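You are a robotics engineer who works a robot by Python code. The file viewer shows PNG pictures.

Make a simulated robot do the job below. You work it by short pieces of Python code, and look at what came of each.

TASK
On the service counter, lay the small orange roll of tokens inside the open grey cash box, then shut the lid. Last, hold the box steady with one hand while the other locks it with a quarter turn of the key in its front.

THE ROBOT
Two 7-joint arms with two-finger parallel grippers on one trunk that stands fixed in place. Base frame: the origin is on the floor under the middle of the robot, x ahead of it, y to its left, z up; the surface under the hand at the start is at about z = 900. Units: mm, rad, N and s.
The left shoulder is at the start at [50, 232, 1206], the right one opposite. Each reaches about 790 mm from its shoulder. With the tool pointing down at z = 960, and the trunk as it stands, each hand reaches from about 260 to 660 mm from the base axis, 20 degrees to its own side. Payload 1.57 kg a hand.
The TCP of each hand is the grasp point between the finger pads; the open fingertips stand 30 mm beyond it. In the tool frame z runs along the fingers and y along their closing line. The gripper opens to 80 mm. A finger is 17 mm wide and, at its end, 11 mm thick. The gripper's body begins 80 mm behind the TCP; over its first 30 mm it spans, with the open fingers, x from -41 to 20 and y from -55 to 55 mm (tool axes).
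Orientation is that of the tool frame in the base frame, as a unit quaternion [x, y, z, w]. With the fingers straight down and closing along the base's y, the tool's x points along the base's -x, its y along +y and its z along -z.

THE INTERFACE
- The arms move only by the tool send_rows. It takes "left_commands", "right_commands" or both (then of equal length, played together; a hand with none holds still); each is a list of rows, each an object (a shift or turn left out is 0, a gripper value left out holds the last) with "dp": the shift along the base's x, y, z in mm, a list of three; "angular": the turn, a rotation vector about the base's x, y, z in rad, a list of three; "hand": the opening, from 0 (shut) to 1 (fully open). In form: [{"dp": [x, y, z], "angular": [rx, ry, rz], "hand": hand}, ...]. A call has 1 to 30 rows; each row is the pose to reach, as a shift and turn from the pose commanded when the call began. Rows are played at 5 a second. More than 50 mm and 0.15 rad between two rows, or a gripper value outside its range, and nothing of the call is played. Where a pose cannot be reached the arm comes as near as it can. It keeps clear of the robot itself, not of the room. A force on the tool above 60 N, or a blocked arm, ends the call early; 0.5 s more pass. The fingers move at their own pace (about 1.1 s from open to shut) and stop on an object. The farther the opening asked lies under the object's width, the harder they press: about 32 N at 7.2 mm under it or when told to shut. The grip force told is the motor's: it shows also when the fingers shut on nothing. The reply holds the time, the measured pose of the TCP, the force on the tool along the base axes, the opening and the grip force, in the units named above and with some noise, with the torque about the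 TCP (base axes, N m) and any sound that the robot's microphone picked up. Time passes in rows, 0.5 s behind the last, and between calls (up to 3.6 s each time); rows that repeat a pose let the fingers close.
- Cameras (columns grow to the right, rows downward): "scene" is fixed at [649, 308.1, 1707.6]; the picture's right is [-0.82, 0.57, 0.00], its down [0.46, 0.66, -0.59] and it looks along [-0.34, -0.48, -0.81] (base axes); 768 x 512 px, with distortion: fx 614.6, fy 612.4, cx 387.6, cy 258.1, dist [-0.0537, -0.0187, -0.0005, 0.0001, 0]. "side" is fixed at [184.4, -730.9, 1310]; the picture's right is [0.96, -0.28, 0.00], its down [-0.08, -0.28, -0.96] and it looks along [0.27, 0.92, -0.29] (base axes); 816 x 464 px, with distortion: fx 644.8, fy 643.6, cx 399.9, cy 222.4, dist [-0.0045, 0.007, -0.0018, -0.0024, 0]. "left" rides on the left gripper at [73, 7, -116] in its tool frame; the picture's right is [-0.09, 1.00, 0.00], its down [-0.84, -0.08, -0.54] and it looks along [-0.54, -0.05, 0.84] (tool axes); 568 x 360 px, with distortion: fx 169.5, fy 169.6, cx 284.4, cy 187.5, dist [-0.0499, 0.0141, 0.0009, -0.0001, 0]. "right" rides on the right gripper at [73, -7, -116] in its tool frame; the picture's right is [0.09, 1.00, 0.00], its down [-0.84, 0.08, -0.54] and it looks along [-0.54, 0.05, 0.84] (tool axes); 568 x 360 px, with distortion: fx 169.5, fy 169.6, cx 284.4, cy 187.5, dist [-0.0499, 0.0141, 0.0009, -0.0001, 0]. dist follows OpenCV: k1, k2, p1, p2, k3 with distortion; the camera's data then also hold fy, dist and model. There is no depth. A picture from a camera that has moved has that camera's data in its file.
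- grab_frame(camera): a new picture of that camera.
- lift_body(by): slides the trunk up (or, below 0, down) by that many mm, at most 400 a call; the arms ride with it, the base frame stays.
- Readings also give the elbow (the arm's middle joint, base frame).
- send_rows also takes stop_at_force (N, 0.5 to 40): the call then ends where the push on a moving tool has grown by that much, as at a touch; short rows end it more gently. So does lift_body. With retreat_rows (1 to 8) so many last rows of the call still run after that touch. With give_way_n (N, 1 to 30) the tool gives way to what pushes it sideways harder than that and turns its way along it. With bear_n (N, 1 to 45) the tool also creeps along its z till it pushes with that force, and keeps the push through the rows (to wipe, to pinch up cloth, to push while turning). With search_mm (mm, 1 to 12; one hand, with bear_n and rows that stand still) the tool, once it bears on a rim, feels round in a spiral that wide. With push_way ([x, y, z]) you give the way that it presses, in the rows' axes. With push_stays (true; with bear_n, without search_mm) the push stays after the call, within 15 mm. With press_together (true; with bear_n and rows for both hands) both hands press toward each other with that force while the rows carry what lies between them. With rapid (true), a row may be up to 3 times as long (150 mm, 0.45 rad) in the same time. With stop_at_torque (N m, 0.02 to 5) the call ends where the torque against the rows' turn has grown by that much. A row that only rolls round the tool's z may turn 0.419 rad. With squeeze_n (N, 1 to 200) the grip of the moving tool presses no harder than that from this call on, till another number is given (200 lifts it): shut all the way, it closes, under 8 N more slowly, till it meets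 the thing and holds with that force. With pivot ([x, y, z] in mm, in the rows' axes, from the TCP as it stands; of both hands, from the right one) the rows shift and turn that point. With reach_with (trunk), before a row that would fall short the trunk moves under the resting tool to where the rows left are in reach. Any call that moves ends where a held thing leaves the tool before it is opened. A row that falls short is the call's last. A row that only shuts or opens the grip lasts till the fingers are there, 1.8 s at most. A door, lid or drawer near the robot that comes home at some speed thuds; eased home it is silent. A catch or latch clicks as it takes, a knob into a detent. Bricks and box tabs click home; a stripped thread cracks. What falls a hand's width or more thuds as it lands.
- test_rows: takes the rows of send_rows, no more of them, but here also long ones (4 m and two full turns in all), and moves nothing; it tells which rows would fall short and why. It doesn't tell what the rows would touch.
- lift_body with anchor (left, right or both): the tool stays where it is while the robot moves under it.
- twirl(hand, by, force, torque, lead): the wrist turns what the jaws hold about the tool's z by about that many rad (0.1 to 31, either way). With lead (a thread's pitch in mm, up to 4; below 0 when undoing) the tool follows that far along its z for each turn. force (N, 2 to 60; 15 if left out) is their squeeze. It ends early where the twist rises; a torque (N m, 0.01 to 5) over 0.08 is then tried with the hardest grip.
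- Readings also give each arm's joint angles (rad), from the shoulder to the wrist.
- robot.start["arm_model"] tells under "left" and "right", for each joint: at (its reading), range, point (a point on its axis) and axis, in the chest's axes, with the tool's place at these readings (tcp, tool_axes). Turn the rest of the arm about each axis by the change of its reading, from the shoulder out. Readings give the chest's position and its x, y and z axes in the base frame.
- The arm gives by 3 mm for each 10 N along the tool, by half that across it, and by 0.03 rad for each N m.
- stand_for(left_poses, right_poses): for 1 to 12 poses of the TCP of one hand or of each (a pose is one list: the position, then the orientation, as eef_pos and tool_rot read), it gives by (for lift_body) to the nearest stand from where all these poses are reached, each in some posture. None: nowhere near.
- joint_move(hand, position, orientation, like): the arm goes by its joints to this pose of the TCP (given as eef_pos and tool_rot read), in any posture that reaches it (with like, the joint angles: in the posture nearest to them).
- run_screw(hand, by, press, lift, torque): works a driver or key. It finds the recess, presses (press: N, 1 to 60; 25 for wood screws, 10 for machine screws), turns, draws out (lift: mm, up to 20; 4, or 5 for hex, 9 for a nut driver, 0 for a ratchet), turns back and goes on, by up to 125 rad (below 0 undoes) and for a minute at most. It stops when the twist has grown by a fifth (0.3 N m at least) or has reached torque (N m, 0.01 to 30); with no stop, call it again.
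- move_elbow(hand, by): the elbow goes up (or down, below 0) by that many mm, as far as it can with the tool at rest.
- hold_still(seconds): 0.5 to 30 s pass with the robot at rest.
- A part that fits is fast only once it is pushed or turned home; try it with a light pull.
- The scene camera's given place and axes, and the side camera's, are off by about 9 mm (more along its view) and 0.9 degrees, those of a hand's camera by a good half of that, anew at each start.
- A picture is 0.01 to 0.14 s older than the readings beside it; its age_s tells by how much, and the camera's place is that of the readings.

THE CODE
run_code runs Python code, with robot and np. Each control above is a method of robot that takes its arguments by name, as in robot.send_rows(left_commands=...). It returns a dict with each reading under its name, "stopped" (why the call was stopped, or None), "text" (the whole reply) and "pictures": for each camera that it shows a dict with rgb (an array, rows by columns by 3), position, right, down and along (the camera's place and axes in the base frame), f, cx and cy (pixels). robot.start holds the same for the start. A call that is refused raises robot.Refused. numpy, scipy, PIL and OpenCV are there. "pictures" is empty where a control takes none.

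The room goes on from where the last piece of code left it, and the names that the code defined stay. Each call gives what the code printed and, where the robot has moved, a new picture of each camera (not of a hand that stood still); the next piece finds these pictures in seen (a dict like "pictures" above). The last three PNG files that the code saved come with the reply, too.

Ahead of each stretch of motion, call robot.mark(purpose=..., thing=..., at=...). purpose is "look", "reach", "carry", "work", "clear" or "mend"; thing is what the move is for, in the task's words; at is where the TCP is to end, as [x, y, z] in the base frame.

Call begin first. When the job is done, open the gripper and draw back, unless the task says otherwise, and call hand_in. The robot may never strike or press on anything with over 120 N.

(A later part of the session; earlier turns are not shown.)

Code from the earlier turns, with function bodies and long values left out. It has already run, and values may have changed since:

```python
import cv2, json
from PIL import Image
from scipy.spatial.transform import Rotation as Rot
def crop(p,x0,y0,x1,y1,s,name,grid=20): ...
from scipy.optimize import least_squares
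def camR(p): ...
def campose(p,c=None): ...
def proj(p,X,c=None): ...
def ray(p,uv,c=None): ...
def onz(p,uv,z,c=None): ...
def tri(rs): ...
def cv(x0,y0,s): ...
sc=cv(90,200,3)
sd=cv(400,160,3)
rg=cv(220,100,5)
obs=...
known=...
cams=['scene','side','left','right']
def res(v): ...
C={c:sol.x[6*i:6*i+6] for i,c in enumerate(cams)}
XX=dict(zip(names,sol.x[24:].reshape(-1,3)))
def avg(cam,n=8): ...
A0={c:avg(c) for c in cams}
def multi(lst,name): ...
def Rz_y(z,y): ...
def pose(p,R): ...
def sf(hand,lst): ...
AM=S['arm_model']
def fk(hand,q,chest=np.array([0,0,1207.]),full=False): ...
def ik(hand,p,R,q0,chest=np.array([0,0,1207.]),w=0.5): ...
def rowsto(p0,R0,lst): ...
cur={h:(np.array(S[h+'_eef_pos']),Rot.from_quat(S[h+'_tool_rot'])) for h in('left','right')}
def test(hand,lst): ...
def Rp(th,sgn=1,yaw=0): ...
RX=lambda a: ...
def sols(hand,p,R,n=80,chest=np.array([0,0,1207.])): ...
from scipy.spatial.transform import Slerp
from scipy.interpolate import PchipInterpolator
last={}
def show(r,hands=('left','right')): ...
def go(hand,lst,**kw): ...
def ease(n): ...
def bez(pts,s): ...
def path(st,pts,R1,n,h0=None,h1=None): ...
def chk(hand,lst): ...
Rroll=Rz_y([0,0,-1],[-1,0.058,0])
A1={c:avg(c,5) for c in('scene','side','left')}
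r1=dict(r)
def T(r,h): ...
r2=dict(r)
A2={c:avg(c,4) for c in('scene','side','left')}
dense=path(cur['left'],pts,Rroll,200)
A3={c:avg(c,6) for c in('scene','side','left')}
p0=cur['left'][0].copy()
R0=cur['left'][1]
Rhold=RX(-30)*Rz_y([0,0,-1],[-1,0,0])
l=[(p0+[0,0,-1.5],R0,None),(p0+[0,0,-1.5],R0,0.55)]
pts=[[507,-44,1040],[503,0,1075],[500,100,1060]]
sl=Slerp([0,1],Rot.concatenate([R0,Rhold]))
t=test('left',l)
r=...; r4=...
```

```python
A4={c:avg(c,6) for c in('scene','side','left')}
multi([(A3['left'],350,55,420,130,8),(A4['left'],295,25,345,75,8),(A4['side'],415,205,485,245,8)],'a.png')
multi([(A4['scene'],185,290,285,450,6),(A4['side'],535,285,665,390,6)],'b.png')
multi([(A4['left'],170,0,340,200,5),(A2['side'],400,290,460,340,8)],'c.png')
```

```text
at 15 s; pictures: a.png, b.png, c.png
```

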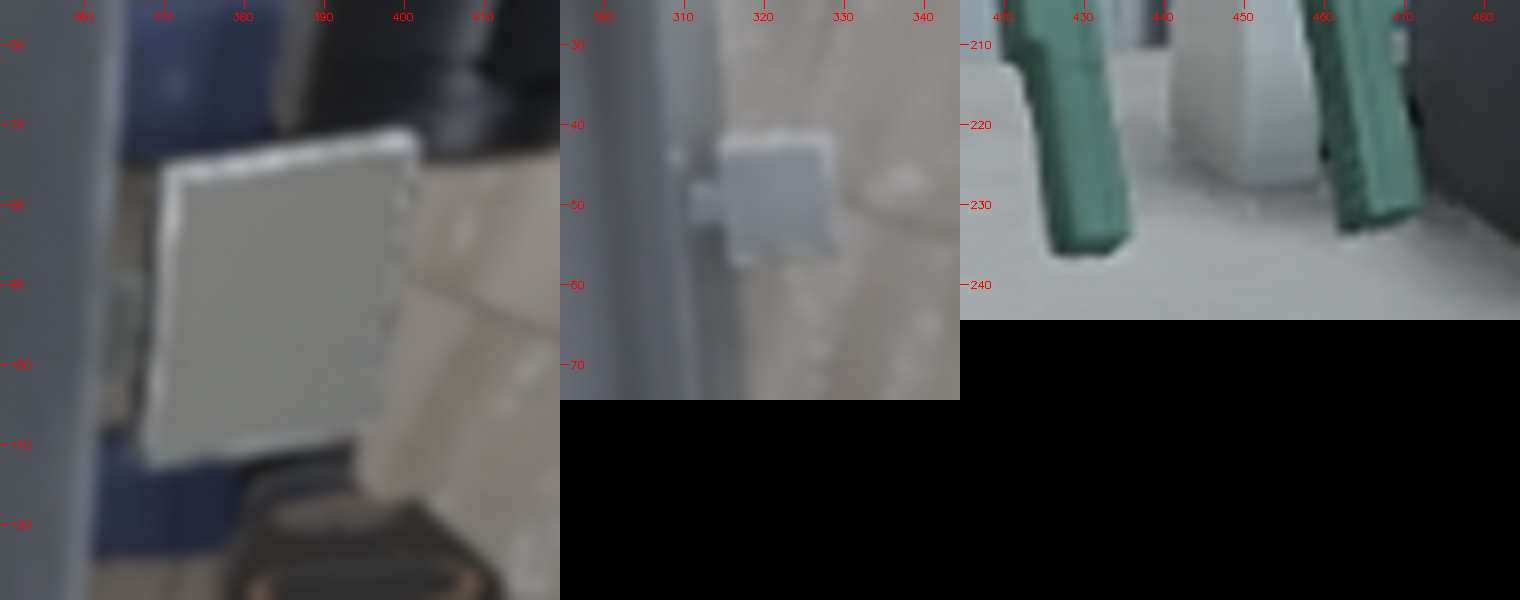

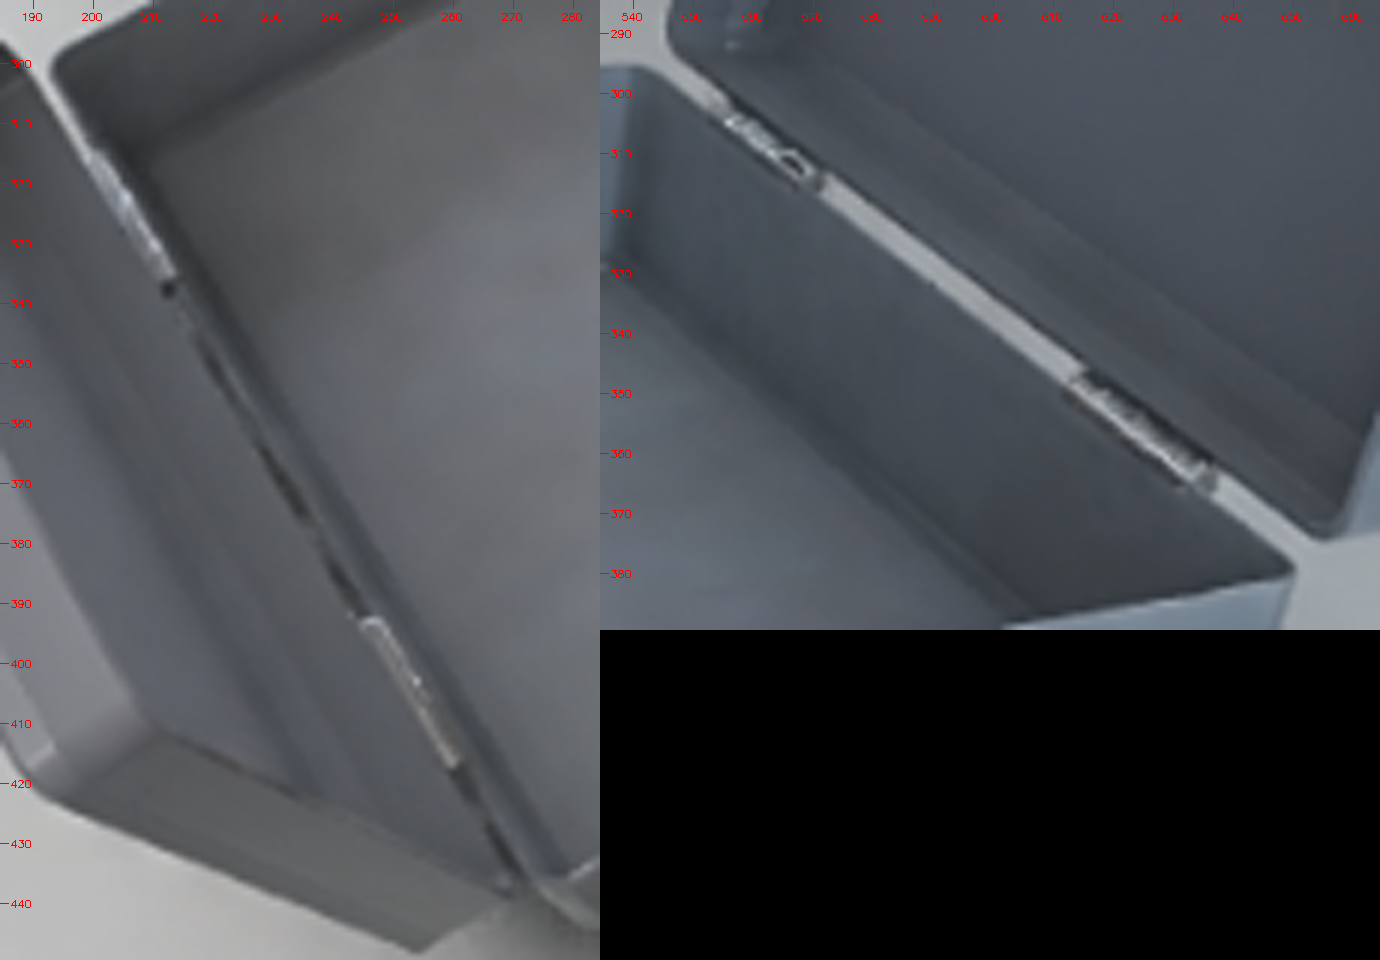

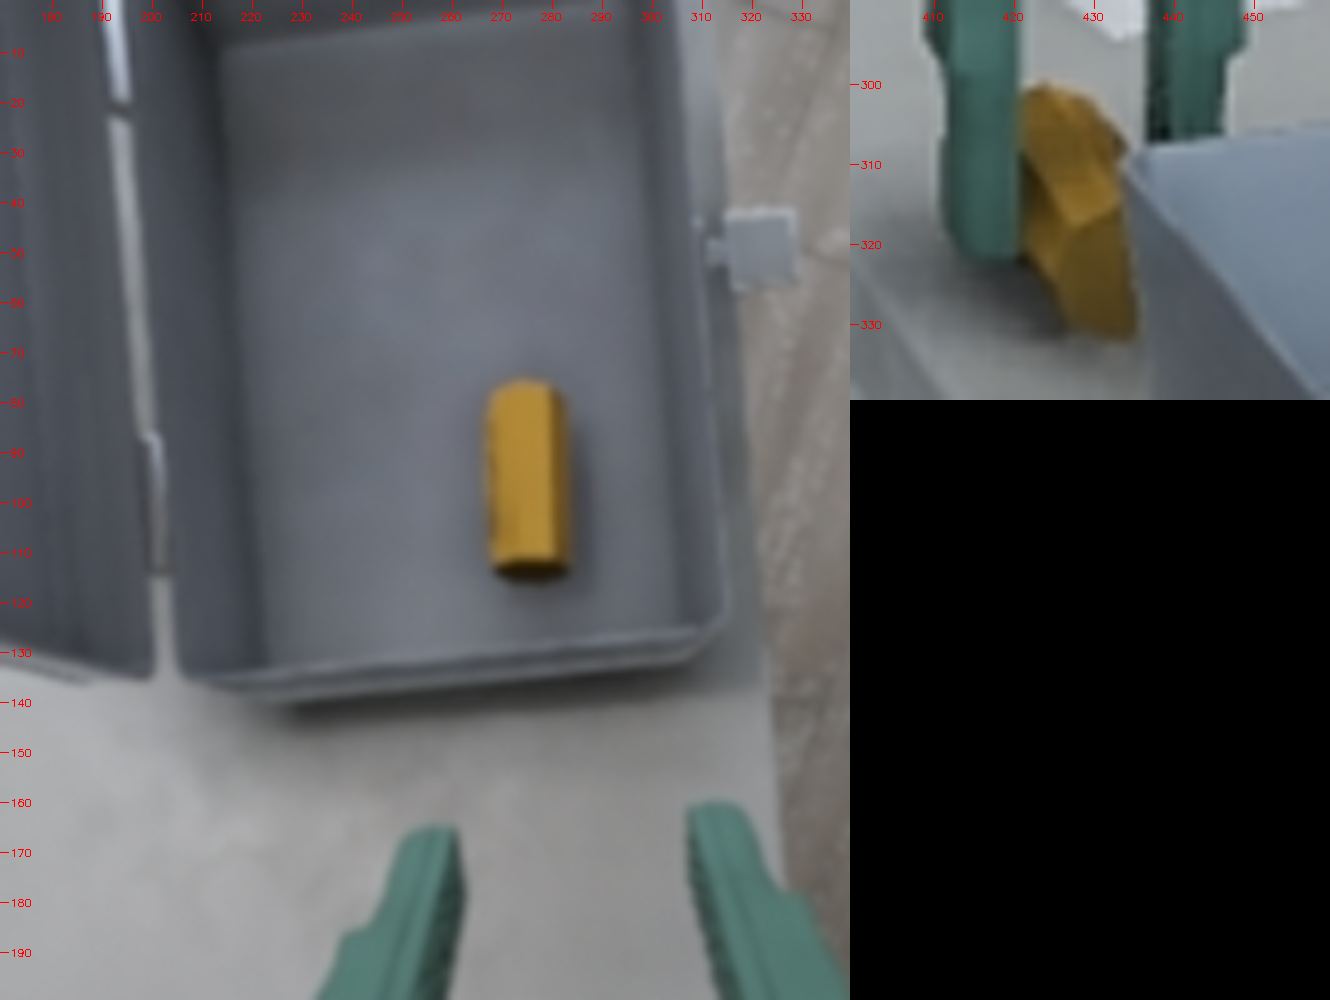

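```python
O={n:[(c,A0[c],uv,1.0) for c,uv in d.items()] for n,d in obs.items() if n not in('tabR','tabL')}
a=cv(320,280,10); b=cv(425,340,10); k3=cv(350,55,8); k4=cv(295,25,8)
for n,u,v,w,x,y in [('kNR',a(318,145),b(186,340),k3(418,128),k4(276,129),rg(529,114)),('kNL',a(402,257),b(122,243),k3(380,432),k4(281,250),rg(579,117)),('kFL',a(283,319),b(288,216),k3(141,470),k4(168,266),rg(576,156)),('kFR',a(196,214),b(353,309),k3(163,164),k4(160,139),rg(528,153))]:
    O[n]=[('scene',A0['scene'],u,.5),('side',A0['side'],v,.5),('left',A3['left'],w,1.2),('left',A4['left'],x,.7),('right',A0['right'],y,.7)]
hs=cv(185,290,6); hd=cv(535,285,6); h4=cv(170,0,5); h1=cv(0,0,5); l1=cv(220,80,7)
O['h1']=[('scene',A4['scene'],hs(453,768),.8),('side',A4['side'],hd(128,113),1.5),('left',A4['left'],h4(162,577),.7),('left',A1['left'],h1(468,466),1.2)]
O['h2']=[('scene',A4['scene'],hs(370,620),.8),('side',A4['side'],hd(212,182),.8),('left',A4['left'],h4(149,431),.7),('left',A1['left'],h1(222,135),1.2)]
O['h3']=[('scene',A4['scene'],hs(168,289),.8),('side',A4['side'],hd(483,383),1.2),('left',A4['left'],h4(120,111),.7)]
O['h4']=[('scene',A4['scene'],hs(95,158),1.),('side',A4['side'],hd(604,480),.8)]
O['FL']+=[('left',A1['left'],l1(500,137),1.5),('left',A4['left'],h4(722,620),1.)]
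O['BL']+=[('left',A1['left'],h1(612,648),1.5),('left',A4['left'],h4(180,675),1.)]
O['n1']+=[('left',A1['left'],l1(343,916),.7)]; O['n2']+=[('left',A1['left'],l1(425,1078),.7)]
O['roll']+=[('left',A1['left'],l1(461,508),1.5)]
a=cv(125,290,10); b=cv(610,175,10)
O['tabR']=[('scene',A0['scene'],a(175,103),1),('side',A0['side'],b(497,298),1)]
O['tabL']=[('scene',A0['scene'],a(410,550),1),('side',A0['side'],b(140,166),1)]
O['lidoR']=[('scene',A0['scene'],sc(57,190),1),('side',A0['side'],sd(969,232),1)]
KN=[(c,A0[c],X,uv,1.0) for c,X,uv in known]
def tp(r,h,v): p,R=T(r,h); return p+R.apply(v)
s1=cv(390,245,8); s2=cv(400,290,8); s4=cv(415,205,8)
g1=r1['left_finger_gap']/2; g2=r2['left_finger_gap']/2; g4=r4['left_finger_gap']/2
KN+=[('side',A1['side'],tp(r1,'left',[7,g1,30]),s1(176,343),.7),('side',A1['side'],tp(r1,'left',[7,-g1,30]),s1(488,311),.7),
('side',A2['side'],tp(r2,'left',[7,g2,30]),s2(171,258),.7),
('side',A4['side'],tp(r4,'left',[7,g4,30]),s4(171,233),.8),('side',A4['side'],tp(r4,'left',[-7,-g4,30]),s4(378,235),.8),
('left',A4['left'],tp(r4,'left',[7,g4,30]),h4(687,806),1.),('left',A4['left'],tp(r4,'left',[7,-g4,30]),h4(457,826),1.),
('left',A1['left'],tp(r1,'left',[7,g1,30]),l1(667,562),1.),('left',A1['left'],tp(r1,'left',[7,-g1,30]),l1(238,600),1.)]
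def bundle(verbose=True):
    global C,XX
    names=list(O); X0=[tri([ray(p,uv,C[c]) for c,p,uv,s in O[n]]) for n in names]
    def res(v):
        C={c:v[6*i:6*i+6] for i,c in enumerate(cams)}; X=v[24:].reshape(-1,3); r=[]
        for i,n in enumerate(names):
            for c,p,uv,s in O[n]: r+=list((proj(p,X[i],C[c])[0]-uv)/s)
        for c,p,Xk,uv,s in KN: r+=list((proj(p,Xk,C[c])[0]-uv)/s)
        for c in cams:
            k=1 if c in('scene','side') else .55
            r+=list(C[c][:3]/(6*k))+list(C[c][3:]/(0.01*k))
        return np.array(r)
    sol=least_squares(res,np.r_[np.concatenate([C[c] for c in cams]),np.concatenate(X0)],x_scale='jac')
    C={c:sol.x[6*i:6*i+6] for i,c in enumerate(cams)}; XX=dict(zip(names,sol.x[24:].reshape(-1,3)))
    print(sol.cost,C)
    for n in names: print(n,XX[n].round(1),[(proj(p,XX[n],C[c])[0]-uv).round(1).tolist() for c,p,uv,s in O[n]] if verbose else '')
    print([(c,(proj(p,Xk,C[c])[0]-uv).round(1).tolist()) for c,p,Xk,uv,s in KN])
bundle()
```

```text
46.644456203580916 {'scene': array([-1.815,  5.669,  4.832, -0.009,  0.004, -0.002]), 'side': array([-1.243, -4.967, -6.786,  0.002,  0.004,  0.005]), 'left': array([ 0.283, -0.46 , -7.012, -0.002,  0.003,  0.003]), 'right': array([ 4.239, -1.717, -3.822,  0.005,  0.003, -0.004])}
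FR [ 453.6 -224.   953. ] [[-0.5, 0.3], [-0.2, -0.2], [-0.4, 0.2], [-0.1, -0.9]]
FL [454.   19.2 954.1] [[-0.0, 0.0], [-0.1, -0.1], [0.6, 0.7], [-0.6, 0.2], [0.3, -1.4], [-0.0, 1.0]]
BL [616.8  18.8 952.8] [[0.2, -0.6], [0.9, -0.3], [-0.4, 0.0], [0.4, 0.2], [-0.5, -0.4], [0.8, 1.2]]
BR [ 614.6 -224.3  954.8] [[0.2, -0.4], [0.2, 0.1], [0.2, 0.1], [0.9, 0.0]]
key [ 428.6 -103.2  935.1] [[-0.1, -0.1], [0.2, -0.0], [0.1, -0.1], [0.2, -0.5]]
roll [466.8  81.1 914.7] [[-0.4, 0.3], [-0.3, -0.5], [0.7, -0.7], [0.4, -0.5], [0.7, -0.7]]
stamp [ 548.2 -331.3  975.6] [[-0.5, 0.0], [-0.5, 0.1], [-0.6, 0.3], [0.2, 0.3]]
lidR [ 663.2 -222.5 1117.3] [[0.5, -0.4], [0.3, 0.4], [0.8, 0.9], [0.2, 0.1]]
lidL [ 665.3   20.4 1114.6] [[-0.4, -0.2], [-0.2, 0.0], [0.6, -0.3]]
n1 [510.6 181.5 902. ] [[0.0, -0.2], [0.0, -0.0], [0.2, -0.4], [-0.1, -0.1]]
n2 [501.1 239.9 900.9] [[0.0, -0.4], [-0.2, -0.3], [0.3, -0.5], [-0.2, -0.1]]
n3 [598.3 198.9 901.3] [[0.4, -0.3], [-0.3, -0.4], [0.3, -0.8]]
kNR [ 417.8 -115.   934.8] [[-0.0, -0.3], [0.1, 0.1], [0.3, -0.2], [-0.8, 0.2], [1.5, -0.5]]
kNL [418.  -91.6 935.1] [[0.2, -0.4], [-0.2, -0.1], [-1.5, -0.0], [-0.2, -0.2], [0.1, -0.1]]
kFL [439.  -91.3 935.3] [[0.0, 0.6], [-0.3, -0.2], [-0.7, -0.2], [0.5, -0.7], [-1.1, 0.1]]
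kFR [ 438.9 -114.8  935.2] [[0.1, -0.4], [0.3, 0.1], [-0.0, 0.5], [0.3, 0.3], [0.1, -0.2]]
h1 [619.7 -12.8 954.1] [[0.4, 0.9], [-0.7, -0.5], [0.3, -0.1], [-0.7, -0.9]]
h2 [618.7 -52.5 954.6] [[0.2, 0.8], [-0.1, -0.7], [1.0, 2.7], [-0.8, -2.6]]
h3 [ 619.5 -152.5  954.9] [[-0.4, -0.2], [-0.1, -0.3], [0.2, 0.1]]
h4 [ 618.1 -193.   955. ] [[0.1, 0.0], [0.0, -0.0]]
tabR [ 671.  -136.5 1122.4] [[-0.2, -0.0], [-0.2, 0.1]]
tabL [ 671.1  -69.1 1122.4] [[0.2, 0.0], [0.3, -0.1]]
lidoR [ 685.7 -220.7 1107.5] [[-0.6, -0.2], [-0.5, 0.2]]
[('side', [-0.2, -0.7]), ('side', [0.4, 0.0]), ('side', [0.1, -0.6]), ('side', [0.2, -0.4]), ('scene', [-0.2, 0.3]), ('scene', [-0.5, -0.4]), ('scene', [0.3, 0.9]), ('scene', [0.5, -0.0]), ('side', [-0.1, 0.7]), ('side', [-0.1, 1.1]), ('side', [-0.0, 0.6]), ('side', [0.2, 0.4]), ('side', [-0.3, -0.4]), ('left', [-0.8, 1.1]), ('left', [1.2, 1.0]), ('left', [-0.8, -0.3]), ('left', [1.1, -0.5])]
at 15 s; pictures: none, as the robot has not moved
```

```python
H=np.array([619.3,954.7]); YL=-126.
def lidpt(al,u,n,y=YL):
    a=np.radians(al); U=np.array([-np.cos(a),np.sin(a)]); N=np.array([np.sin(a),np.cos(a)]); q=H+u*U+n*N
    return np.array([q[0],y,q[1]])
TH=PchipInterpolator([0,20,40,60,78,105.5],[18,31,44,56,62,65])
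SD=PchipInterpolator([0,8,14,25,45,78,105.5],[1,1.5,4,11,17,20,22])
def lidpose(al,back=0,y=YL):
    R=Rp(float(TH(max(al,0))),1); d=R.apply([0,0,1])
    return lidpt(al,167,12,y)+d*(float(SD(max(al,0)))-30-back),R
seq=[lidpose(105.5,70)]+[lidpose(a) for a in(105.5,95,80,65,50,35,20,10,0)]+[(np.array([408,-126,934.]),Rp(0,1)),(np.array([408,-103,934.]),Rp(0,1))]
q0=np.array(last['right_joint angles'])
for qi in ([1.5,0.45,-1.2,1.1,1.2,-1.4,-0.9],[1.3,0.35,-0.8,1.1,0.9,-1.5,-1.0],[1.15,0.15,-0.4,1.1,0.5,-1.6,-1.2]):
    q=np.array(qi); print()
    for i,(p,R) in enumerate(seq):
        q,e=ik('right',p,R,q); f=fk('right',q,full=True); print(p.round(0),q.round(2),round(e,1),f[2][3].round(0),f[2][5].round(0))
        if i==0: qs=q.copy()
    print([fk('right',q0+(qs-q0)*s)[0].round(0).tolist() for s in np.linspace(0,1,9)])
im=A4['side']; p2=dict(im); s=4
img=cv2.resize(im['rgb'][160:464,400:740],None,fx=s,fy=s,interpolation=cv2.INTER_CUBIC)
prof=[(2.5,0),(167.5,0),(167.5,18),(163,24),(7,24),(2.5,18),(2.5,0)]; tab=[(167.5,1.5),(175.5,1.5),(175.5,8.5),(167.5,8.5)]
def draw(img,p,c,pts,x0,y0,s,col=(255,0,0)):
    uv=(proj(p,np.array(pts),C[c])-[x0,y0]+.5)*s; cv2.polylines(img,[uv.round().astype(np.int32)],False,col,1)
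for y in(-225,20): draw(img,im,'side',[lidpt(105.5,u,n,y) for u,n in prof],400,160,s); draw(img,im,'side',[lidpt(0,u,n,y) for u,n in prof],400,160,s,(0,255,0))
for y in(-137,-69): draw(img,im,'side',[lidpt(105.5,u,n,y) for u,n in tab],400,160,s)
for al in(0,105.5): draw(img,im,'side',[lidpt(al,167.5,0,y) for y in(-225,20)],400,160,s)
Image.fromarray(img).save('a.png')
```

```text
[ 643. -126. 1183.] [ 1.75  0.21 -1.23  0.88  1.2  -1.62 -0.95] 0.0 [ 336. -276. 1265.] [ 554. -126. 1373.]
[ 672. -126. 1120.] [ 1.65  0.16 -1.27  0.76  1.16 -1.48 -1.01] 0.0 [ 342. -261. 1236.] [ 583. -126. 1310.]
[ 642. -126. 1128.] [ 1.64  0.28 -1.26  1.03  1.16 -1.55 -0.87] 0.0 [ 337. -295. 1232.] [ 551. -126. 1317.]
[ 598. -126. 1130.] [ 1.61  0.41 -1.25  1.36  1.15 -1.61 -0.69] 0.0 [ 327. -333. 1223.] [ 500. -126. 1316.]
[ 554. -126. 1120.] [ 1.56  0.53 -1.25  1.68  1.09 -1.63 -0.52] 0.0 [ 314. -365. 1210.] [ 443. -126. 1299.]
[ 513. -126. 1100.] [ 1.49  0.63 -1.28  1.98  0.94 -1.62 -0.33] 0.0 [ 298. -391. 1192.] [ 380. -126. 1262.]
[ 478. -126. 1070.] [ 1.38  0.7  -1.37  2.24  0.65 -1.63 -0.15] 0.0 [ 285. -407. 1167.] [ 319. -126. 1208.]
[ 448. -126. 1034.] [ 1.25  0.72 -1.54  2.39  0.24 -1.67  0.  ] 0.0 [ 273. -412. 1134.] [ 268. -126. 1143.]
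[ 431. -126. 1007.] [ 1.16  0.72 -1.69  2.41 -0.06 -1.69  0.08] 0.0 [ 265. -410. 1110.] [ 240. -126. 1094.]
[ 425. -126.  976.] [ 1.07  0.7  -1.83  2.34 -0.35 -1.69  0.17] 0.0 [ 256. -406. 1087.] [ 225. -126. 1041.]
[ 408. -126.  934.] [ 0.92  0.6  -2.05  2.08 -0.86 -1.79  0.36] 0.0 [ 246. -384. 1047.] [ 198. -126.  934.]
[ 408. -103.  934.] [ 0.91  0.52 -2.02  2.04 -0.84 -1.81  0.32] 0.0 [ 253. -364. 1037.] [ 198. -103.  934.]
[[413.0, -233.0, 1283.0], [442.0, -108.0, 1310.0], [468.0, -16.0, 1389.0], [516.0, 13.0, 1483.0], [593.0, -15.0, 1539.0], [677.0, -73.0, 1519.0], [730.0, -121.0, 1424.0], [720.0, -137.0, 1293.0], [643.0, -126.0, 1183.0]]

[ 643. -126. 1183.] [ 1.61  0.14 -0.88  0.88  0.86 -1.75 -1.03] 0.0 [ 343. -258. 1232.] [ 554. -126. 1373.]
[ 672. -126. 1120.] [ 1.54  0.1  -0.92  0.76  0.83 -1.59 -1.08] 0.0 [ 345. -246. 1209.] [ 583. -126. 1310.]
[ 642. -126. 1128.] [ 1.48  0.2  -0.91  1.03  0.84 -1.7  -0.97] 0.0 [ 342. -274. 1192.] [ 551. -126. 1317.]
[ 598. -126. 1130.] [ 1.39  0.3  -0.88  1.36  0.84 -1.8  -0.82] 0.0 [ 333. -306. 1169.] [ 500. -126. 1316.]
[ 554. -126. 1120.] [ 1.29  0.4  -0.88  1.68  0.82 -1.86 -0.68] 0.0 [ 320. -332. 1143.] [ 443. -126. 1299.]
[ 513. -126. 1100.] [ 1.17  0.49 -0.9   1.98  0.7  -1.85 -0.54] 0.0 [ 301. -358. 1114.] [ 380. -126. 1262.]
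[ 478. -126. 1070.] [ 1.03  0.58 -1.    2.24  0.47 -1.8  -0.41] 0.0 [ 274. -380. 1085.] [ 319. -126. 1208.]
[ 448. -126. 1034.] [ 0.88  0.66 -1.18  2.39  0.1  -1.72 -0.3 ] 0.0 [ 244. -398. 1058.] [ 268. -126. 1143.]
[ 431. -126. 1007.] [ 0.78  0.7  -1.32  2.41 -0.2  -1.66 -0.21] 0.0 [ 221. -406. 1041.] [ 240. -126. 1094.]
[ 425. -126.  976.] [ 0.69  0.72 -1.45  2.34 -0.48 -1.57 -0.1 ] 0.0 [ 202. -410. 1027.] [ 225. -126. 1041.]
[ 408. -126.  934.] [ 0.59  0.68 -1.67  2.08 -1.04 -1.55  0.19] 0.0 [ 182. -402. 1005.] [ 198. -126.  934.]
[ 408. -103.  934.] [ 0.58  0.6  -1.66  2.05 -1.04 -1.57  0.15] 0.0 [ 188. -382.  994.] [ 198. -103.  934.]
[[413.0, -233.0, 1283.0], [446.0, -101.0, 1316.0], [469.0, -6.0, 1403.0], [510.0, 21.0, 1507.0], [581.0, -15.0, 1570.0], [666.0, -80.0, 1552.0], [725.0, -131.0, 1449.0], [720.0, -144.0, 1305.0], [643.0, -126.0, 1183.0]]

[ 643. -126. 1183.] [ 1.5   0.   -0.49  0.88  0.45 -1.86 -1.18] 0.0 [ 345. -223. 1204.] [ 554. -126. 1373.]
[ 672. -126. 1120.] [ 1.43 -0.01 -0.52  0.76  0.42 -1.68 -1.21] 0.0 [ 344. -218. 1184.] [ 583. -126. 1310.]
[ 642. -126. 1128.] [ 1.34  0.04 -0.51  1.03  0.43 -1.82 -1.15] 0.0 [ 341. -234. 1157.] [ 551. -126. 1317.]
[ 598. -126. 1130.] [ 1.22  0.09 -0.5   1.36  0.43 -1.97 -1.06] 0.0 [ 332. -250. 1121.] [ 500. -126. 1316.]
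[ 554. -126. 1120.] [ 1.13  0.23 -0.61  1.68  0.54 -2.01 -0.88] 0.0 [ 319. -287. 1098.] [ 443. -126. 1299.]
[ 513. -126. 1100.] [ 0.97  0.3  -0.64  1.98  0.45 -2.   -0.79] 0.0 [ 294. -308. 1059.] [ 380. -126. 1262.]
[ 478. -126. 1070.] [ 0.79  0.4  -0.74  2.24  0.26 -1.9  -0.69] 0.0 [ 257. -335. 1023.] [ 319. -126. 1208.]
[ 448. -126. 1034.] [ 0.6   0.52 -0.9   2.39 -0.04 -1.73 -0.58] 0.0 [ 210. -365.  997.] [ 268. -126. 1143.]
[ 431. -126. 1007.] [ 0.48  0.59 -1.03  2.41 -0.3  -1.59 -0.47] 0.0 [ 176. -383.  987.] [ 240. -126. 1094.]
[ 425. -126.  976.] [ 0.38  0.65 -1.14  2.34 -0.57 -1.44 -0.33] 0.0 [ 149. -395.  982.] [ 225. -126. 1041.]
[ 408. -126.  934.] [ 0.3   0.67 -1.35  2.08 -1.16 -1.34  0.08] 0.0 [ 125. -399.  976.] [ 198. -126.  934.]
[ 408. -103.  934.] [ 0.3   0.59 -1.36  2.05 -1.16 -1.36  0.04] 0.0 [ 131. -379.  964.] [ 198. -103.  934.]
[[413.0, -233.0, 1283.0], [450.0, -92.0, 1324.0], [466.0, 9.0, 1421.0], [494.0, 35.0, 1537.0], [556.0, -11.0, 1612.0], [643.0, -89.0, 1597.0], [713.0, -147.0, 1486.0], [718.0, -155.0, 1323.0], [643.0, -126.0, 1183.0]]
at 15 s; pictures: a.png
```

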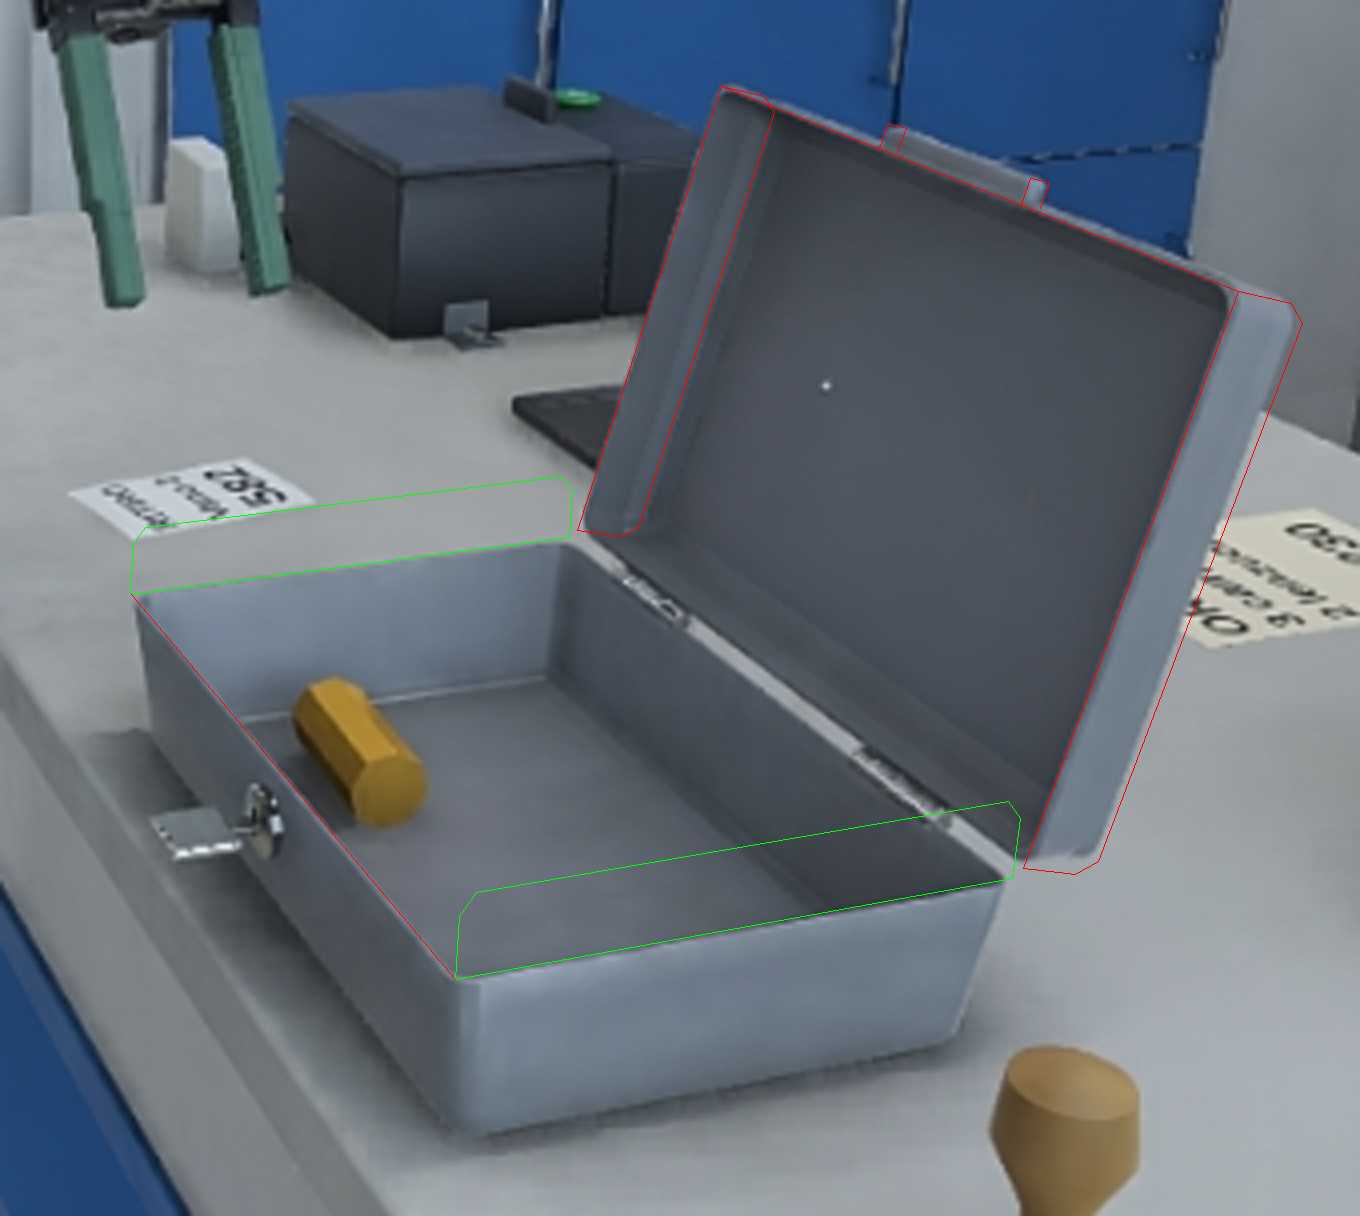

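```python
from scipy.optimize import minimize
qg,_=ik('right',*lidpose(105.5,55),np.array([1.65,0.16,-1.0,0.88,0.97,-1.7,-1.0]))
def jpath(qa,qb,n=12): return [fk('right',qa+(qb-qa)*s) for s in np.linspace(0,1,n)]
def plen(f): return sum(np.linalg.norm(a[0]-b[0]) for a,b in zip(f,f[1:])),sum(Rot.from_matrix(a[1]@b[1].T).magnitude() for a,b in zip(f,f[1:]))
print('direct',plen(jpath(q0,qg)))
pg,Rg=fk('right',qg)
def cost(q):
    f=jpath(q0,q); a,b=plen(f); return a+np.linalg.norm(f[-1][0]-pg)+100*(b+Rot.from_matrix(f[-1][1]@Rg.T).magnitude())+60*(np.linalg.norm(q-q0)+np.linalg.norm(q-qg))
res_=[]
for q6 in(-0.4,-0.7,-1.0,-1.3):
    bd=[tuple(x) for x in AM['right']['range']]; bd[5]=(-1.9,q6); bd[3]=(0.3,2.3)
    s=minimize(cost,np.clip((q0+qg)/2,[b[0] for b in bd],[b[1] for b in bd]),bounds=bd,method='L-BFGS-B',options={'maxiter':40})
    f=jpath(q0,s.x,7); res_.append(s.x); print(q6,round(s.fun),s.x.round(2),plen(f),[a[0].round(0).tolist() for a in f],f[-1][1][:,2],fk('right',s.x,full=True)[2][[3,5]].round(0).tolist())
```

```text
direct (np.float64(1003.2544838959573), 5.338140374112757)
-0.4 979 [ 2.16  0.59 -2.53  1.57 -1.25 -0.4  -2.62] (np.float64(283.67883265672947), 1.488685782132701) [[413.0, -233.0, 1283.0], [480.0, -193.0, 1243.0], [541.0, -164.0, 1211.0], [593.0, -145.0, 1189.0], [629.0, -133.0, 1176.0], [648.0, -128.0, 1170.0], [648.0, -129.0, 1170.0]] [ 0.769  0.625 -0.137] [[268.0, -386.0, 1333.0], [487.0, -260.0, 1199.0]]
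-0.7 1044 [ 2.07  0.56 -2.57  1.54 -1.24 -0.7  -2.74] (np.float64(311.00607378969113), 1.7099441578086314) [[413.0, -233.0, 1283.0], [489.0, -186.0, 1238.0], [557.0, -153.0, 1204.0], [612.0, -132.0, 1182.0], [647.0, -121.0, 1170.0], [660.0, -119.0, 1167.0], [648.0, -126.0, 1170.0]] [0.752 0.656 0.064] [[282.0, -379.0, 1314.0], [491.0, -264.0, 1156.0]]
-1.0 1162 [ 1.93  0.51 -2.57  1.43 -1.27 -1.   -1.9 ] (np.float64(343.0213471331724), 1.9312227844803482) [[413.0, -233.0, 1283.0], [501.0, -180.0, 1233.0], [579.0, -144.0, 1198.0], [639.0, -124.0, 1177.0], [673.0, -115.0, 1168.0], [676.0, -115.0, 1167.0], [648.0, -125.0, 1169.0]] [0.693 0.663 0.282] [[301.0, -367.0, 1284.0], [503.0, -264.0, 1110.0]]
-1.3 1233 [ 1.8   0.42 -2.57  1.33 -1.11 -1.3  -2.71] (np.float64(391.98663029083406), 2.1553697979133055) [[413.0, -233.0, 1283.0], [507.0, -166.0, 1229.0], [592.0, -120.0, 1192.0], [656.0, -98.0, 1172.0], [690.0, -94.0, 1165.0], [688.0, -105.0, 1166.0], [649.0, -126.0, 1170.0]] [0.669 0.546 0.504] [[320.0, -341.0, 1254.0], [508.0, -241.0, 1064.0]]
at 15 s; pictures: none, as the robot has not moved
```

```python
res_=[]
for q5,q6 in((0.6,-0.5),(1.0,-0.5),(0.8,-0.8),(1.3,-0.8)):
    bd=[tuple(x) for x in AM['right']['range']]; bd[5]=(-1.9,q6); bd[3]=(0.3,2.3); bd[4]=(q5,2.0); bd[2]=(-1.9,0)
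    s=minimize(cost,np.clip((q0+qg)/2,[b[0] for b in bd],[b[1] for b in bd]),bounds=bd,method='L-BFGS-B',options={'maxiter':40})
    f=jpath(q0,s.x,7); res_.append(s.x); print(q6,round(s.fun),s.x.round(2),plen(f),[a[0].round(0).tolist() for a in f],f[-1][1][:,2],fk('right',s.x,full=True)[2][[3,5]].round(0).tolist())
def cost2(q):
    a,b=plen(jpath(q0,q,8)); c,d=plen(jpath(q,qg,8)); return a+c+100*(b+d)+60*(np.linalg.norm(q-q0)+np.linalg.norm(q-qg))
s=minimize(cost2,(q0+qg)/2,bounds=[tuple(x) for x in AM['right']['range']],method='L-BFGS-B',options={'maxiter':60}); qm=s.x
print(s.fun,qm,fk('right',qm,full=True)[2][[3,5]])
for f in(jpath(q0,qm,7),jpath(qm,qg,7)): print(plen(f),[a[0].round(0).tolist() for a in f],f[-1][1][:,2])
```

```text
-0.5 1332 [ 1.87  0.73 -1.9   1.68  0.6  -0.5  -1.21] (np.float64(521.6452588989326), 3.5218091879577735) [[413.0, -233.0, 1283.0], [428.0, -136.0, 1263.0], [444.0, -58.0, 1279.0], [485.0, -17.0, 1306.0], [550.0, -20.0, 1311.0], [617.0, -61.0, 1265.0], [649.0, -126.0, 1170.0]] [ 0.873  0.38  -0.305] [[273.0, -414.0, 1270.0], [465.0, -206.0, 1234.0]]
-0.5 1410 [ 1.92  0.71 -1.9   1.62  1.   -0.5  -1.24] (np.float64(580.23093027099), 3.8498219268042866) [[413.0, -233.0, 1283.0], [419.0, -128.0, 1272.0], [431.0, -48.0, 1304.0], [478.0, -12.0, 1345.0], [555.0, -24.0, 1350.0], [627.0, -69.0, 1288.0], [647.0, -126.0, 1171.0]] [ 0.819  0.397 -0.413] [[273.0, -410.0, 1282.0], [475.0, -210.0, 1257.0]]
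-0.8 1425 [ 1.94  0.62 -1.9   1.65  0.8  -0.8  -1.23] (np.float64(600.520784099927), 3.768120385539121) [[413.0, -233.0, 1283.0], [428.0, -119.0, 1273.0], [446.0, -31.0, 1304.0], [495.0, 9.0, 1344.0], [571.0, -4.0, 1345.0], [637.0, -55.0, 1282.0], [648.0, -126.0, 1170.0]] [ 0.882  0.179 -0.435] [[287.0, -387.0, 1291.0], [463.0, -164.0, 1261.0]]
-0.8 1526 [ 2.    0.57 -1.9   1.49  1.3  -0.8  -1.12] (np.float64(680.9300496069247), 4.292383775421926) [[413.0, -233.0, 1283.0], [420.0, -110.0, 1286.0], [439.0, -22.0, 1341.0], [502.0, 6.0, 1396.0], [595.0, -20.0, 1392.0], [662.0, -73.0, 1304.0], [649.0, -126.0, 1170.0]] [ 0.756  0.22  -0.616] [[288.0, -374.0, 1308.0], [490.0, -172.0, 1299.0]]
1465.7270632470982 [ 1.536  0.966 -1.692  1.538  0.499  0.527 -1.708] [[ 233.549 -463.095 1198.099]
 [ 480.94  -326.708 1154.982]]
(np.float64(345.7878689534802), 2.845852085173246) [[413.0, -233.0, 1283.0], [415.0, -174.0, 1248.0], [418.0, -125.0, 1239.0], [438.0, -94.0, 1246.0], [479.0, -88.0, 1251.0], [535.0, -108.0, 1233.0], [588.0, -148.0, 1179.0]] [0.51  0.852 0.115]
(np.float64(304.8489451121204), 2.2639536816718446) [[588.0, -148.0, 1179.0], [667.0, -154.0, 1210.0], [720.0, -167.0, 1231.0], [746.0, -177.0, 1233.0], [742.0, -175.0, 1217.0], [709.0, -156.0, 1191.0], [649.0, -126.0, 1170.0]] [ 0.423 -0.    -0.906]
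at 15 s; pictures: none, as the robot has not moved
```

```python
pI=np.array([625,-126,1200.])
cands=[]
for q3,q6 in((-1.0,-0.6),(-1.0,-0.9),(-1.2,-0.7),(-0.85,-0.7)):
    def cost3(q):
        f=jpath(q0,q,8); a,b=plen(f); return a+3*np.sqrt(np.sum((f[-1][0]-pI)**2)+25)+100*(b+Rot.from_matrix(f[-1][1]@Rg.T).magnitude())+60*(np.linalg.norm(q-q0)+np.linalg.norm(q-qg))
    bd=[tuple(x) for x in AM['right']['range']]; bd[5]=(-1.9,q6); bd[3]=(0.3,2.3); bd[4]=(0.5,2.0); bd[2]=(q3,0)
    s=minimize(cost3,np.clip((q0+qg)/2,[b[0] for b in bd],[b[1] for b in bd]),bounds=bd,method='L-BFGS-B',options={'maxiter':80})
    f=jpath(q0,s.x,7); cands.append(s.x); print(round(s.fun),s.x.round(2),plen(f),[a[0].round(0).tolist() for a in f],f[-1][1][:,2],f[-1][1][:,0],fk('right',s.x,full=True)[2][[3,5]].round(0).tolist())
    q=s.x.copy(); st=(f[-1][0],Rot.from_matrix(f[-1][1]))
    for e in path(st,[seq[1][0]],seq[1][1],6): q,_=ik('right',e[0],e[1],q)
    print('   lid',q.round(2)); m=0
    for p,R in seq[1:]: q,e=ik('right',p,R,q); m=min(m,q[5])
    print('   key',q.round(2),m)
```

```text
1429 [ 1.17  0.78 -1.    1.82  0.5  -0.6  -1.38] (np.float64(574.9537360409174), 3.8256118653971334) [[413.0, -233.0, 1283.0], [422.0, -117.0, 1262.0], [425.0, -33.0, 1295.0], [457.0, -4.0, 1347.0], [523.0, -26.0, 1364.0], [593.0, -76.0, 1314.0], [624.0, -126.0, 1200.0]] [ 0.884  0.46  -0.085] [ 0.422 -0.707  0.567] [[258.0, -426.0, 1130.0], [438.0, -223.0, 1218.0]]
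   lid [ 1.55  0.11 -0.97  0.76  0.87 -1.57 -1.07]
   key [ 0.63  0.6  -1.72  2.05 -1.01 -1.61  0.17] -1.825681609580205
1485 [ 1.23  0.71 -1.    1.83  0.5  -0.9  -1.3 ] (np.float64(629.3366021656118), 4.021279318615736) [[413.0, -233.0, 1283.0], [426.0, -105.0, 1269.0], [430.0, -15.0, 1314.0], [466.0, 11.0, 1374.0], [537.0, -18.0, 1389.0], [607.0, -74.0, 1326.0], [624.0, -126.0, 1200.0]] [ 0.92   0.328 -0.213] [ 0.391 -0.761  0.518] [[275.0, -410.0, 1139.0], [430.0, -195.0, 1245.0]]
   lid [ 1.54  0.11 -0.95  0.76  0.85 -1.58 -1.08]
   key [ 0.61  0.6  -1.69  2.05 -1.02 -1.59  0.16] -1.8395837846512326
1409 [ 1.36  0.8  -1.2   1.83  0.5  -0.7  -1.3 ] (np.float64(566.5723785049024), 3.801305881289495) [[413.0, -233.0, 1283.0], [425.0, -119.0, 1265.0], [432.0, -35.0, 1298.0], [466.0, -4.0, 1347.0], [531.0, -24.0, 1362.0], [598.0, -72.0, 1312.0], [624.0, -126.0, 1200.0]] [ 0.902  0.399 -0.164] [ 0.408 -0.666  0.624] [[265.0, -430.0, 1167.0], [434.0, -210.0, 1235.0]]
   lid [ 1.6   0.14 -1.11  0.76  1.01 -1.53 -1.04]
   key [ 0.77  0.57 -1.87  2.04 -0.94 -1.71  0.24] -1.7312866417248403
1556 [ 1.15  0.66 -0.85  1.8   0.64 -0.92 -0.96] (np.float64(675.0146667316428), 4.419381522475442) [[413.0, -233.0, 1283.0], [421.0, -97.0, 1275.0], [422.0, -7.0, 1331.0], [462.0, 11.0, 1399.0], [541.0, -27.0, 1412.0], [614.0, -82.0, 1336.0], [625.0, -124.0, 1198.0]] [ 0.885  0.388 -0.256] [ 0.401 -0.916 -0.002] [[277.0, -400.0, 1120.0], [439.0, -205.0, 1252.0]]
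   lid [ 1.56  0.12 -0.99  0.76  0.89 -1.57 -1.07]
   key [ 0.65  0.59 -1.74  2.05 -1.   -1.62  0.18] -1.8140692861683905
at 15 s; pictures: none, as the robot has not moved
```

```python
qI=cands[0]; p,Rm=fk('right',qI); RI=Rot.from_matrix(Rm)
robot.mark(purpose='reach',thing='lid of the grey cash box',at=[float(v) for v in seq[1][0]])
try:
    r=robot.joint_move(hand='right',position=p.tolist(),orientation=RI.as_quat().tolist(),like=qI.tolist())
    last.update(r); show(r,('right',)); cur['right']=(p,RI) if r['stopped'] is None else T(r,'right'); print(p,RI.as_quat())
    full=[lidpose(105.5,45)]+seq[1:]
    print(test('right',full))
    for s in(1,-1): print(s,test('right',full+[(seq[-1][0],RX(s*a)*Rp(0,1)) for a in(30,60,95)]))
except robot.Refused as e: print('REF',e)
```

```text
t 18.9 stopped None
  right_eef_pos: [625.3, -125.9, 1200.7]
  right_tool_rot: [0.714, -0.177, 0.507, -0.449]
  right_wrist_force: [0.1, -0.3, 0.6]
  right_torque: [0.01, 0.01, 0.04]
  right_finger_gap: 80.1
  right_grasp_force: 0.1
  right_joint angles: [1.391, 0.846, -1.297, 1.812, 0.386, -0.52, -1.093]
  right_elbow: [257.6, -438.3, 1171.2]
  trunk travel left (down, up): [-375.0, 68.0]
  chest position: [-0.5, -0.2, 1207.0]
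[ 623.719 -126.204 1200.349] [ 0.715 -0.177  0.507 -0.447]
every row is in reach
1 every row is in reach
-1 every row is in reach
at 19 s; pictures: scene, right, side
```

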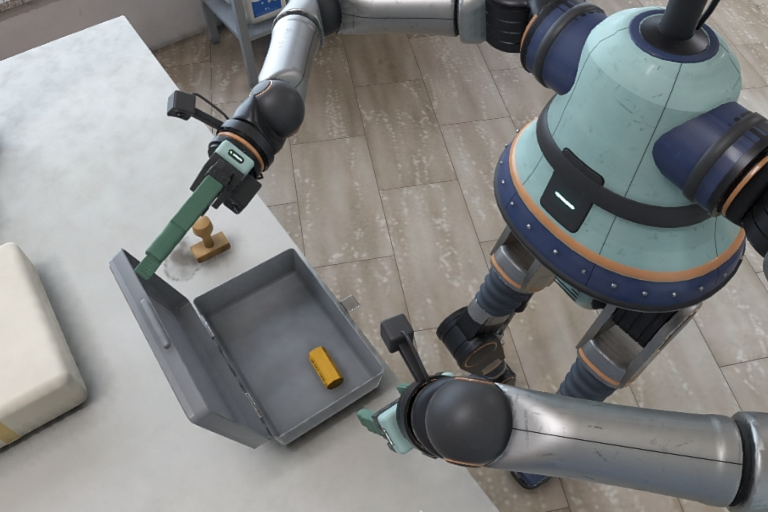

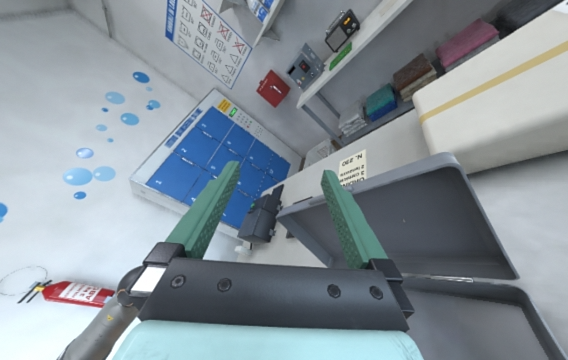

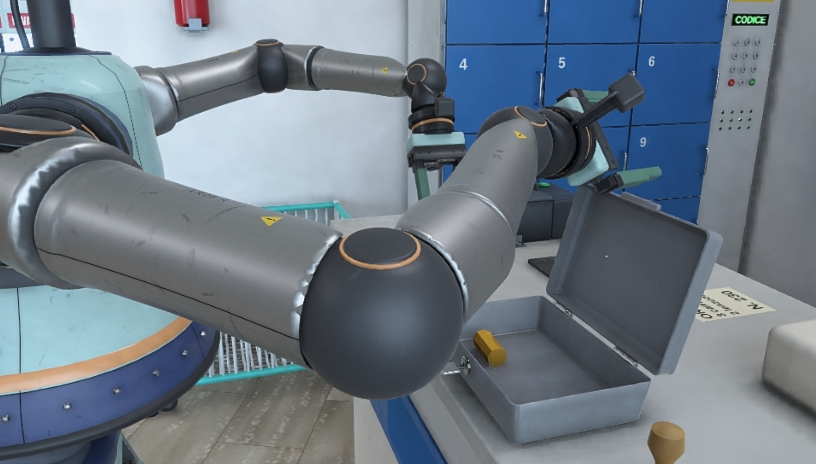

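```python
p0,R0=cur['right']; pe,Re=lidpose(105.5)
sl=Slerp([0,1],Rot.concatenate([R0,Re])); n=19; l=[]
pts=[p0,np.array([635,-126,1200.]),lidpose(105.5,85)[0],pe]
for i,s in enumerate(ease(n)):
    u=min(1,(i+1)/15); u=u*u*(3-2*u)
    l.append((bez(pts,s),sl(u),1-0.6*u))
for p,R,h in l[8:]: print(p.round(0),[(p+R.apply([0,s*40*h,30])).round(0) for s in(1,-1)])
print(chk('right',l)); t=test('right',l); print(t)
if 'every row' in t and chk('right',l)[2]<0.15:
    robot.mark(purpose='reach',thing='lid of the grey cash box',at=pe.tolist())
    r=go('right',l); r5=dict(r)
```

```text
[ 637. -126. 1191.] [array([ 644., -130., 1153.]), array([ 675., -117., 1189.])]
[ 640. -126. 1186.] [array([ 644., -129., 1149.]), array([ 676., -120., 1178.])]
[ 644. -126. 1180.] [array([ 645., -128., 1144.]), array([ 677., -122., 1167.])]
[ 648. -126. 1172.] [array([ 648., -127., 1137.]), array([ 679., -124., 1156.])]
[ 652. -126. 1163.] [array([ 651., -127., 1128.]), array([ 681., -125., 1144.])]
[ 656. -126. 1153.] [array([ 655., -126., 1119.]), array([ 684., -126., 1133.])]
[ 661. -126. 1143.] [array([ 659., -126., 1109.]), array([ 688., -126., 1123.])]
[ 665. -126. 1134.] [array([ 664., -126., 1100.]), array([ 693., -126., 1114.])]
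[ 669. -126. 1127.] [array([ 667., -126., 1093.]), array([ 696., -126., 1106.])]
[ 671. -126. 1122.] [array([ 669., -126., 1088.]), array([ 698., -126., 1101.])]
[ 672. -126. 1120.] [array([ 670., -126., 1086.]), array([ 699., -126., 1099.])]
(19, np.float64(10.848715949518235), 0.14072580803836648)
every row is in reach
t 23.0 stopped None
  right_eef_pos: [671.9, -124.8, 1118.6]
  right_tool_rot: [0.691, -0.69, 0.153, -0.152]
  right_wrist_force: [-0.2, -0.3, 0.8]
  right_torque: [-0.02, -0.02, 0.0]
  right_finger_gap: 30.9
  right_grasp_force: 0.1
  right_joint angles: [1.655, 0.15, -1.269, 0.735, 1.157, -1.475, -1.019]
  right_elbow: [343.4, -250.9, 1235.8]
  right joints allow a turn about the tool's z of: [4.189, -1.92]
  trunk travel left (down, up): [-375.0, 68.0]
  chest position: [-0.2, -0.1, 1207.0]
at 23 s; pictures: scene, right, side
```

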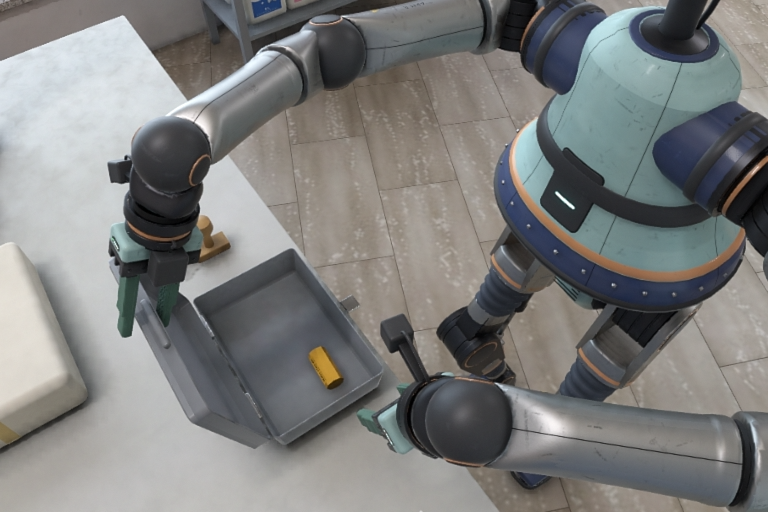

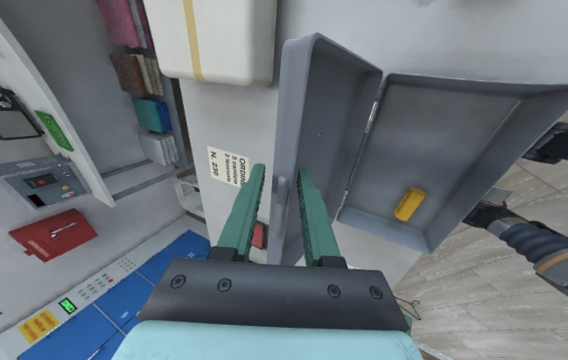

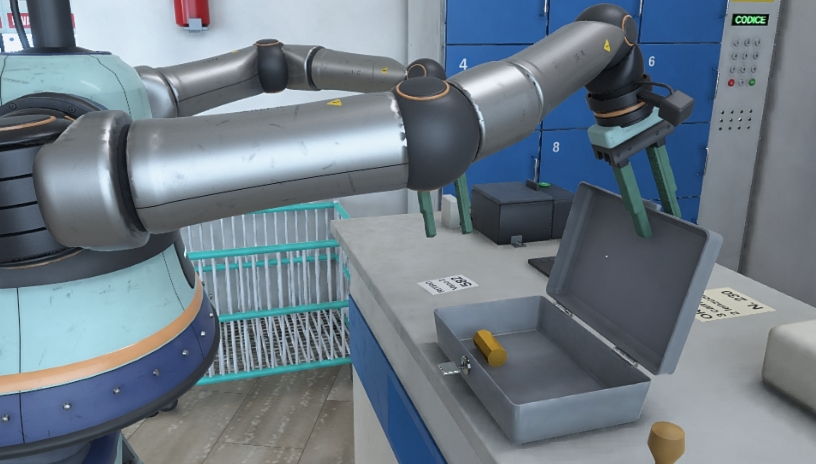

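```python
A5={c:avg(c,5) for c in('scene','side','right')}
als=105.5+(20-105.5)*ease(20)
l=[lidpose(a) for a in als]; print(chk('right',l))
rest=[lidpose(10),lidpose(0)]+seq[-2:]
for s in(1,-1): t=test('right',l+rest+[(seq[-1][0],RX(s*a)*Rp(0,1)) for a in(30,60,95)]); print(t)
if 'every row' in t:
    robot.mark(purpose='work',thing='lid of the grey cash box',at=lidpose(0)[0].tolist())
    r=go('right',l); r6=dict(r); print(l[-1][0],l[-1][1].as_quat())
```

```text
(20, np.float64(19.319582424523297), 0.06848154622021405)
every row is in reach
every row is in reach
t 27.5 stopped None
  right_eef_pos: [448.1, -126.0, 1035.6]
  right_tool_rot: [0.616, -0.616, 0.348, -0.346]
  right_wrist_force: [-0.4, -0.9, -1.5]
  right_torque: [0.03, 0.06, -0.01]
  right_finger_gap: 31.5
  right_grasp_force: 1.4
  right_joint angles: [1.321, 0.717, -1.593, 2.388, 0.283, -1.665, 0.044]
  right_elbow: [275.9, -408.3, 1147.7]
  right joints allow a turn about the tool's z of: [4.014, -4.014]
  trunk travel left (down, up): [-375.0, 68.0]
  chest position: [-0.3, 0.3, 1205.8]
[ 447.583 -126.    1034.445] [ 0.615 -0.615  0.348 -0.348]
at 27 s; pictures: scene, right, side
```

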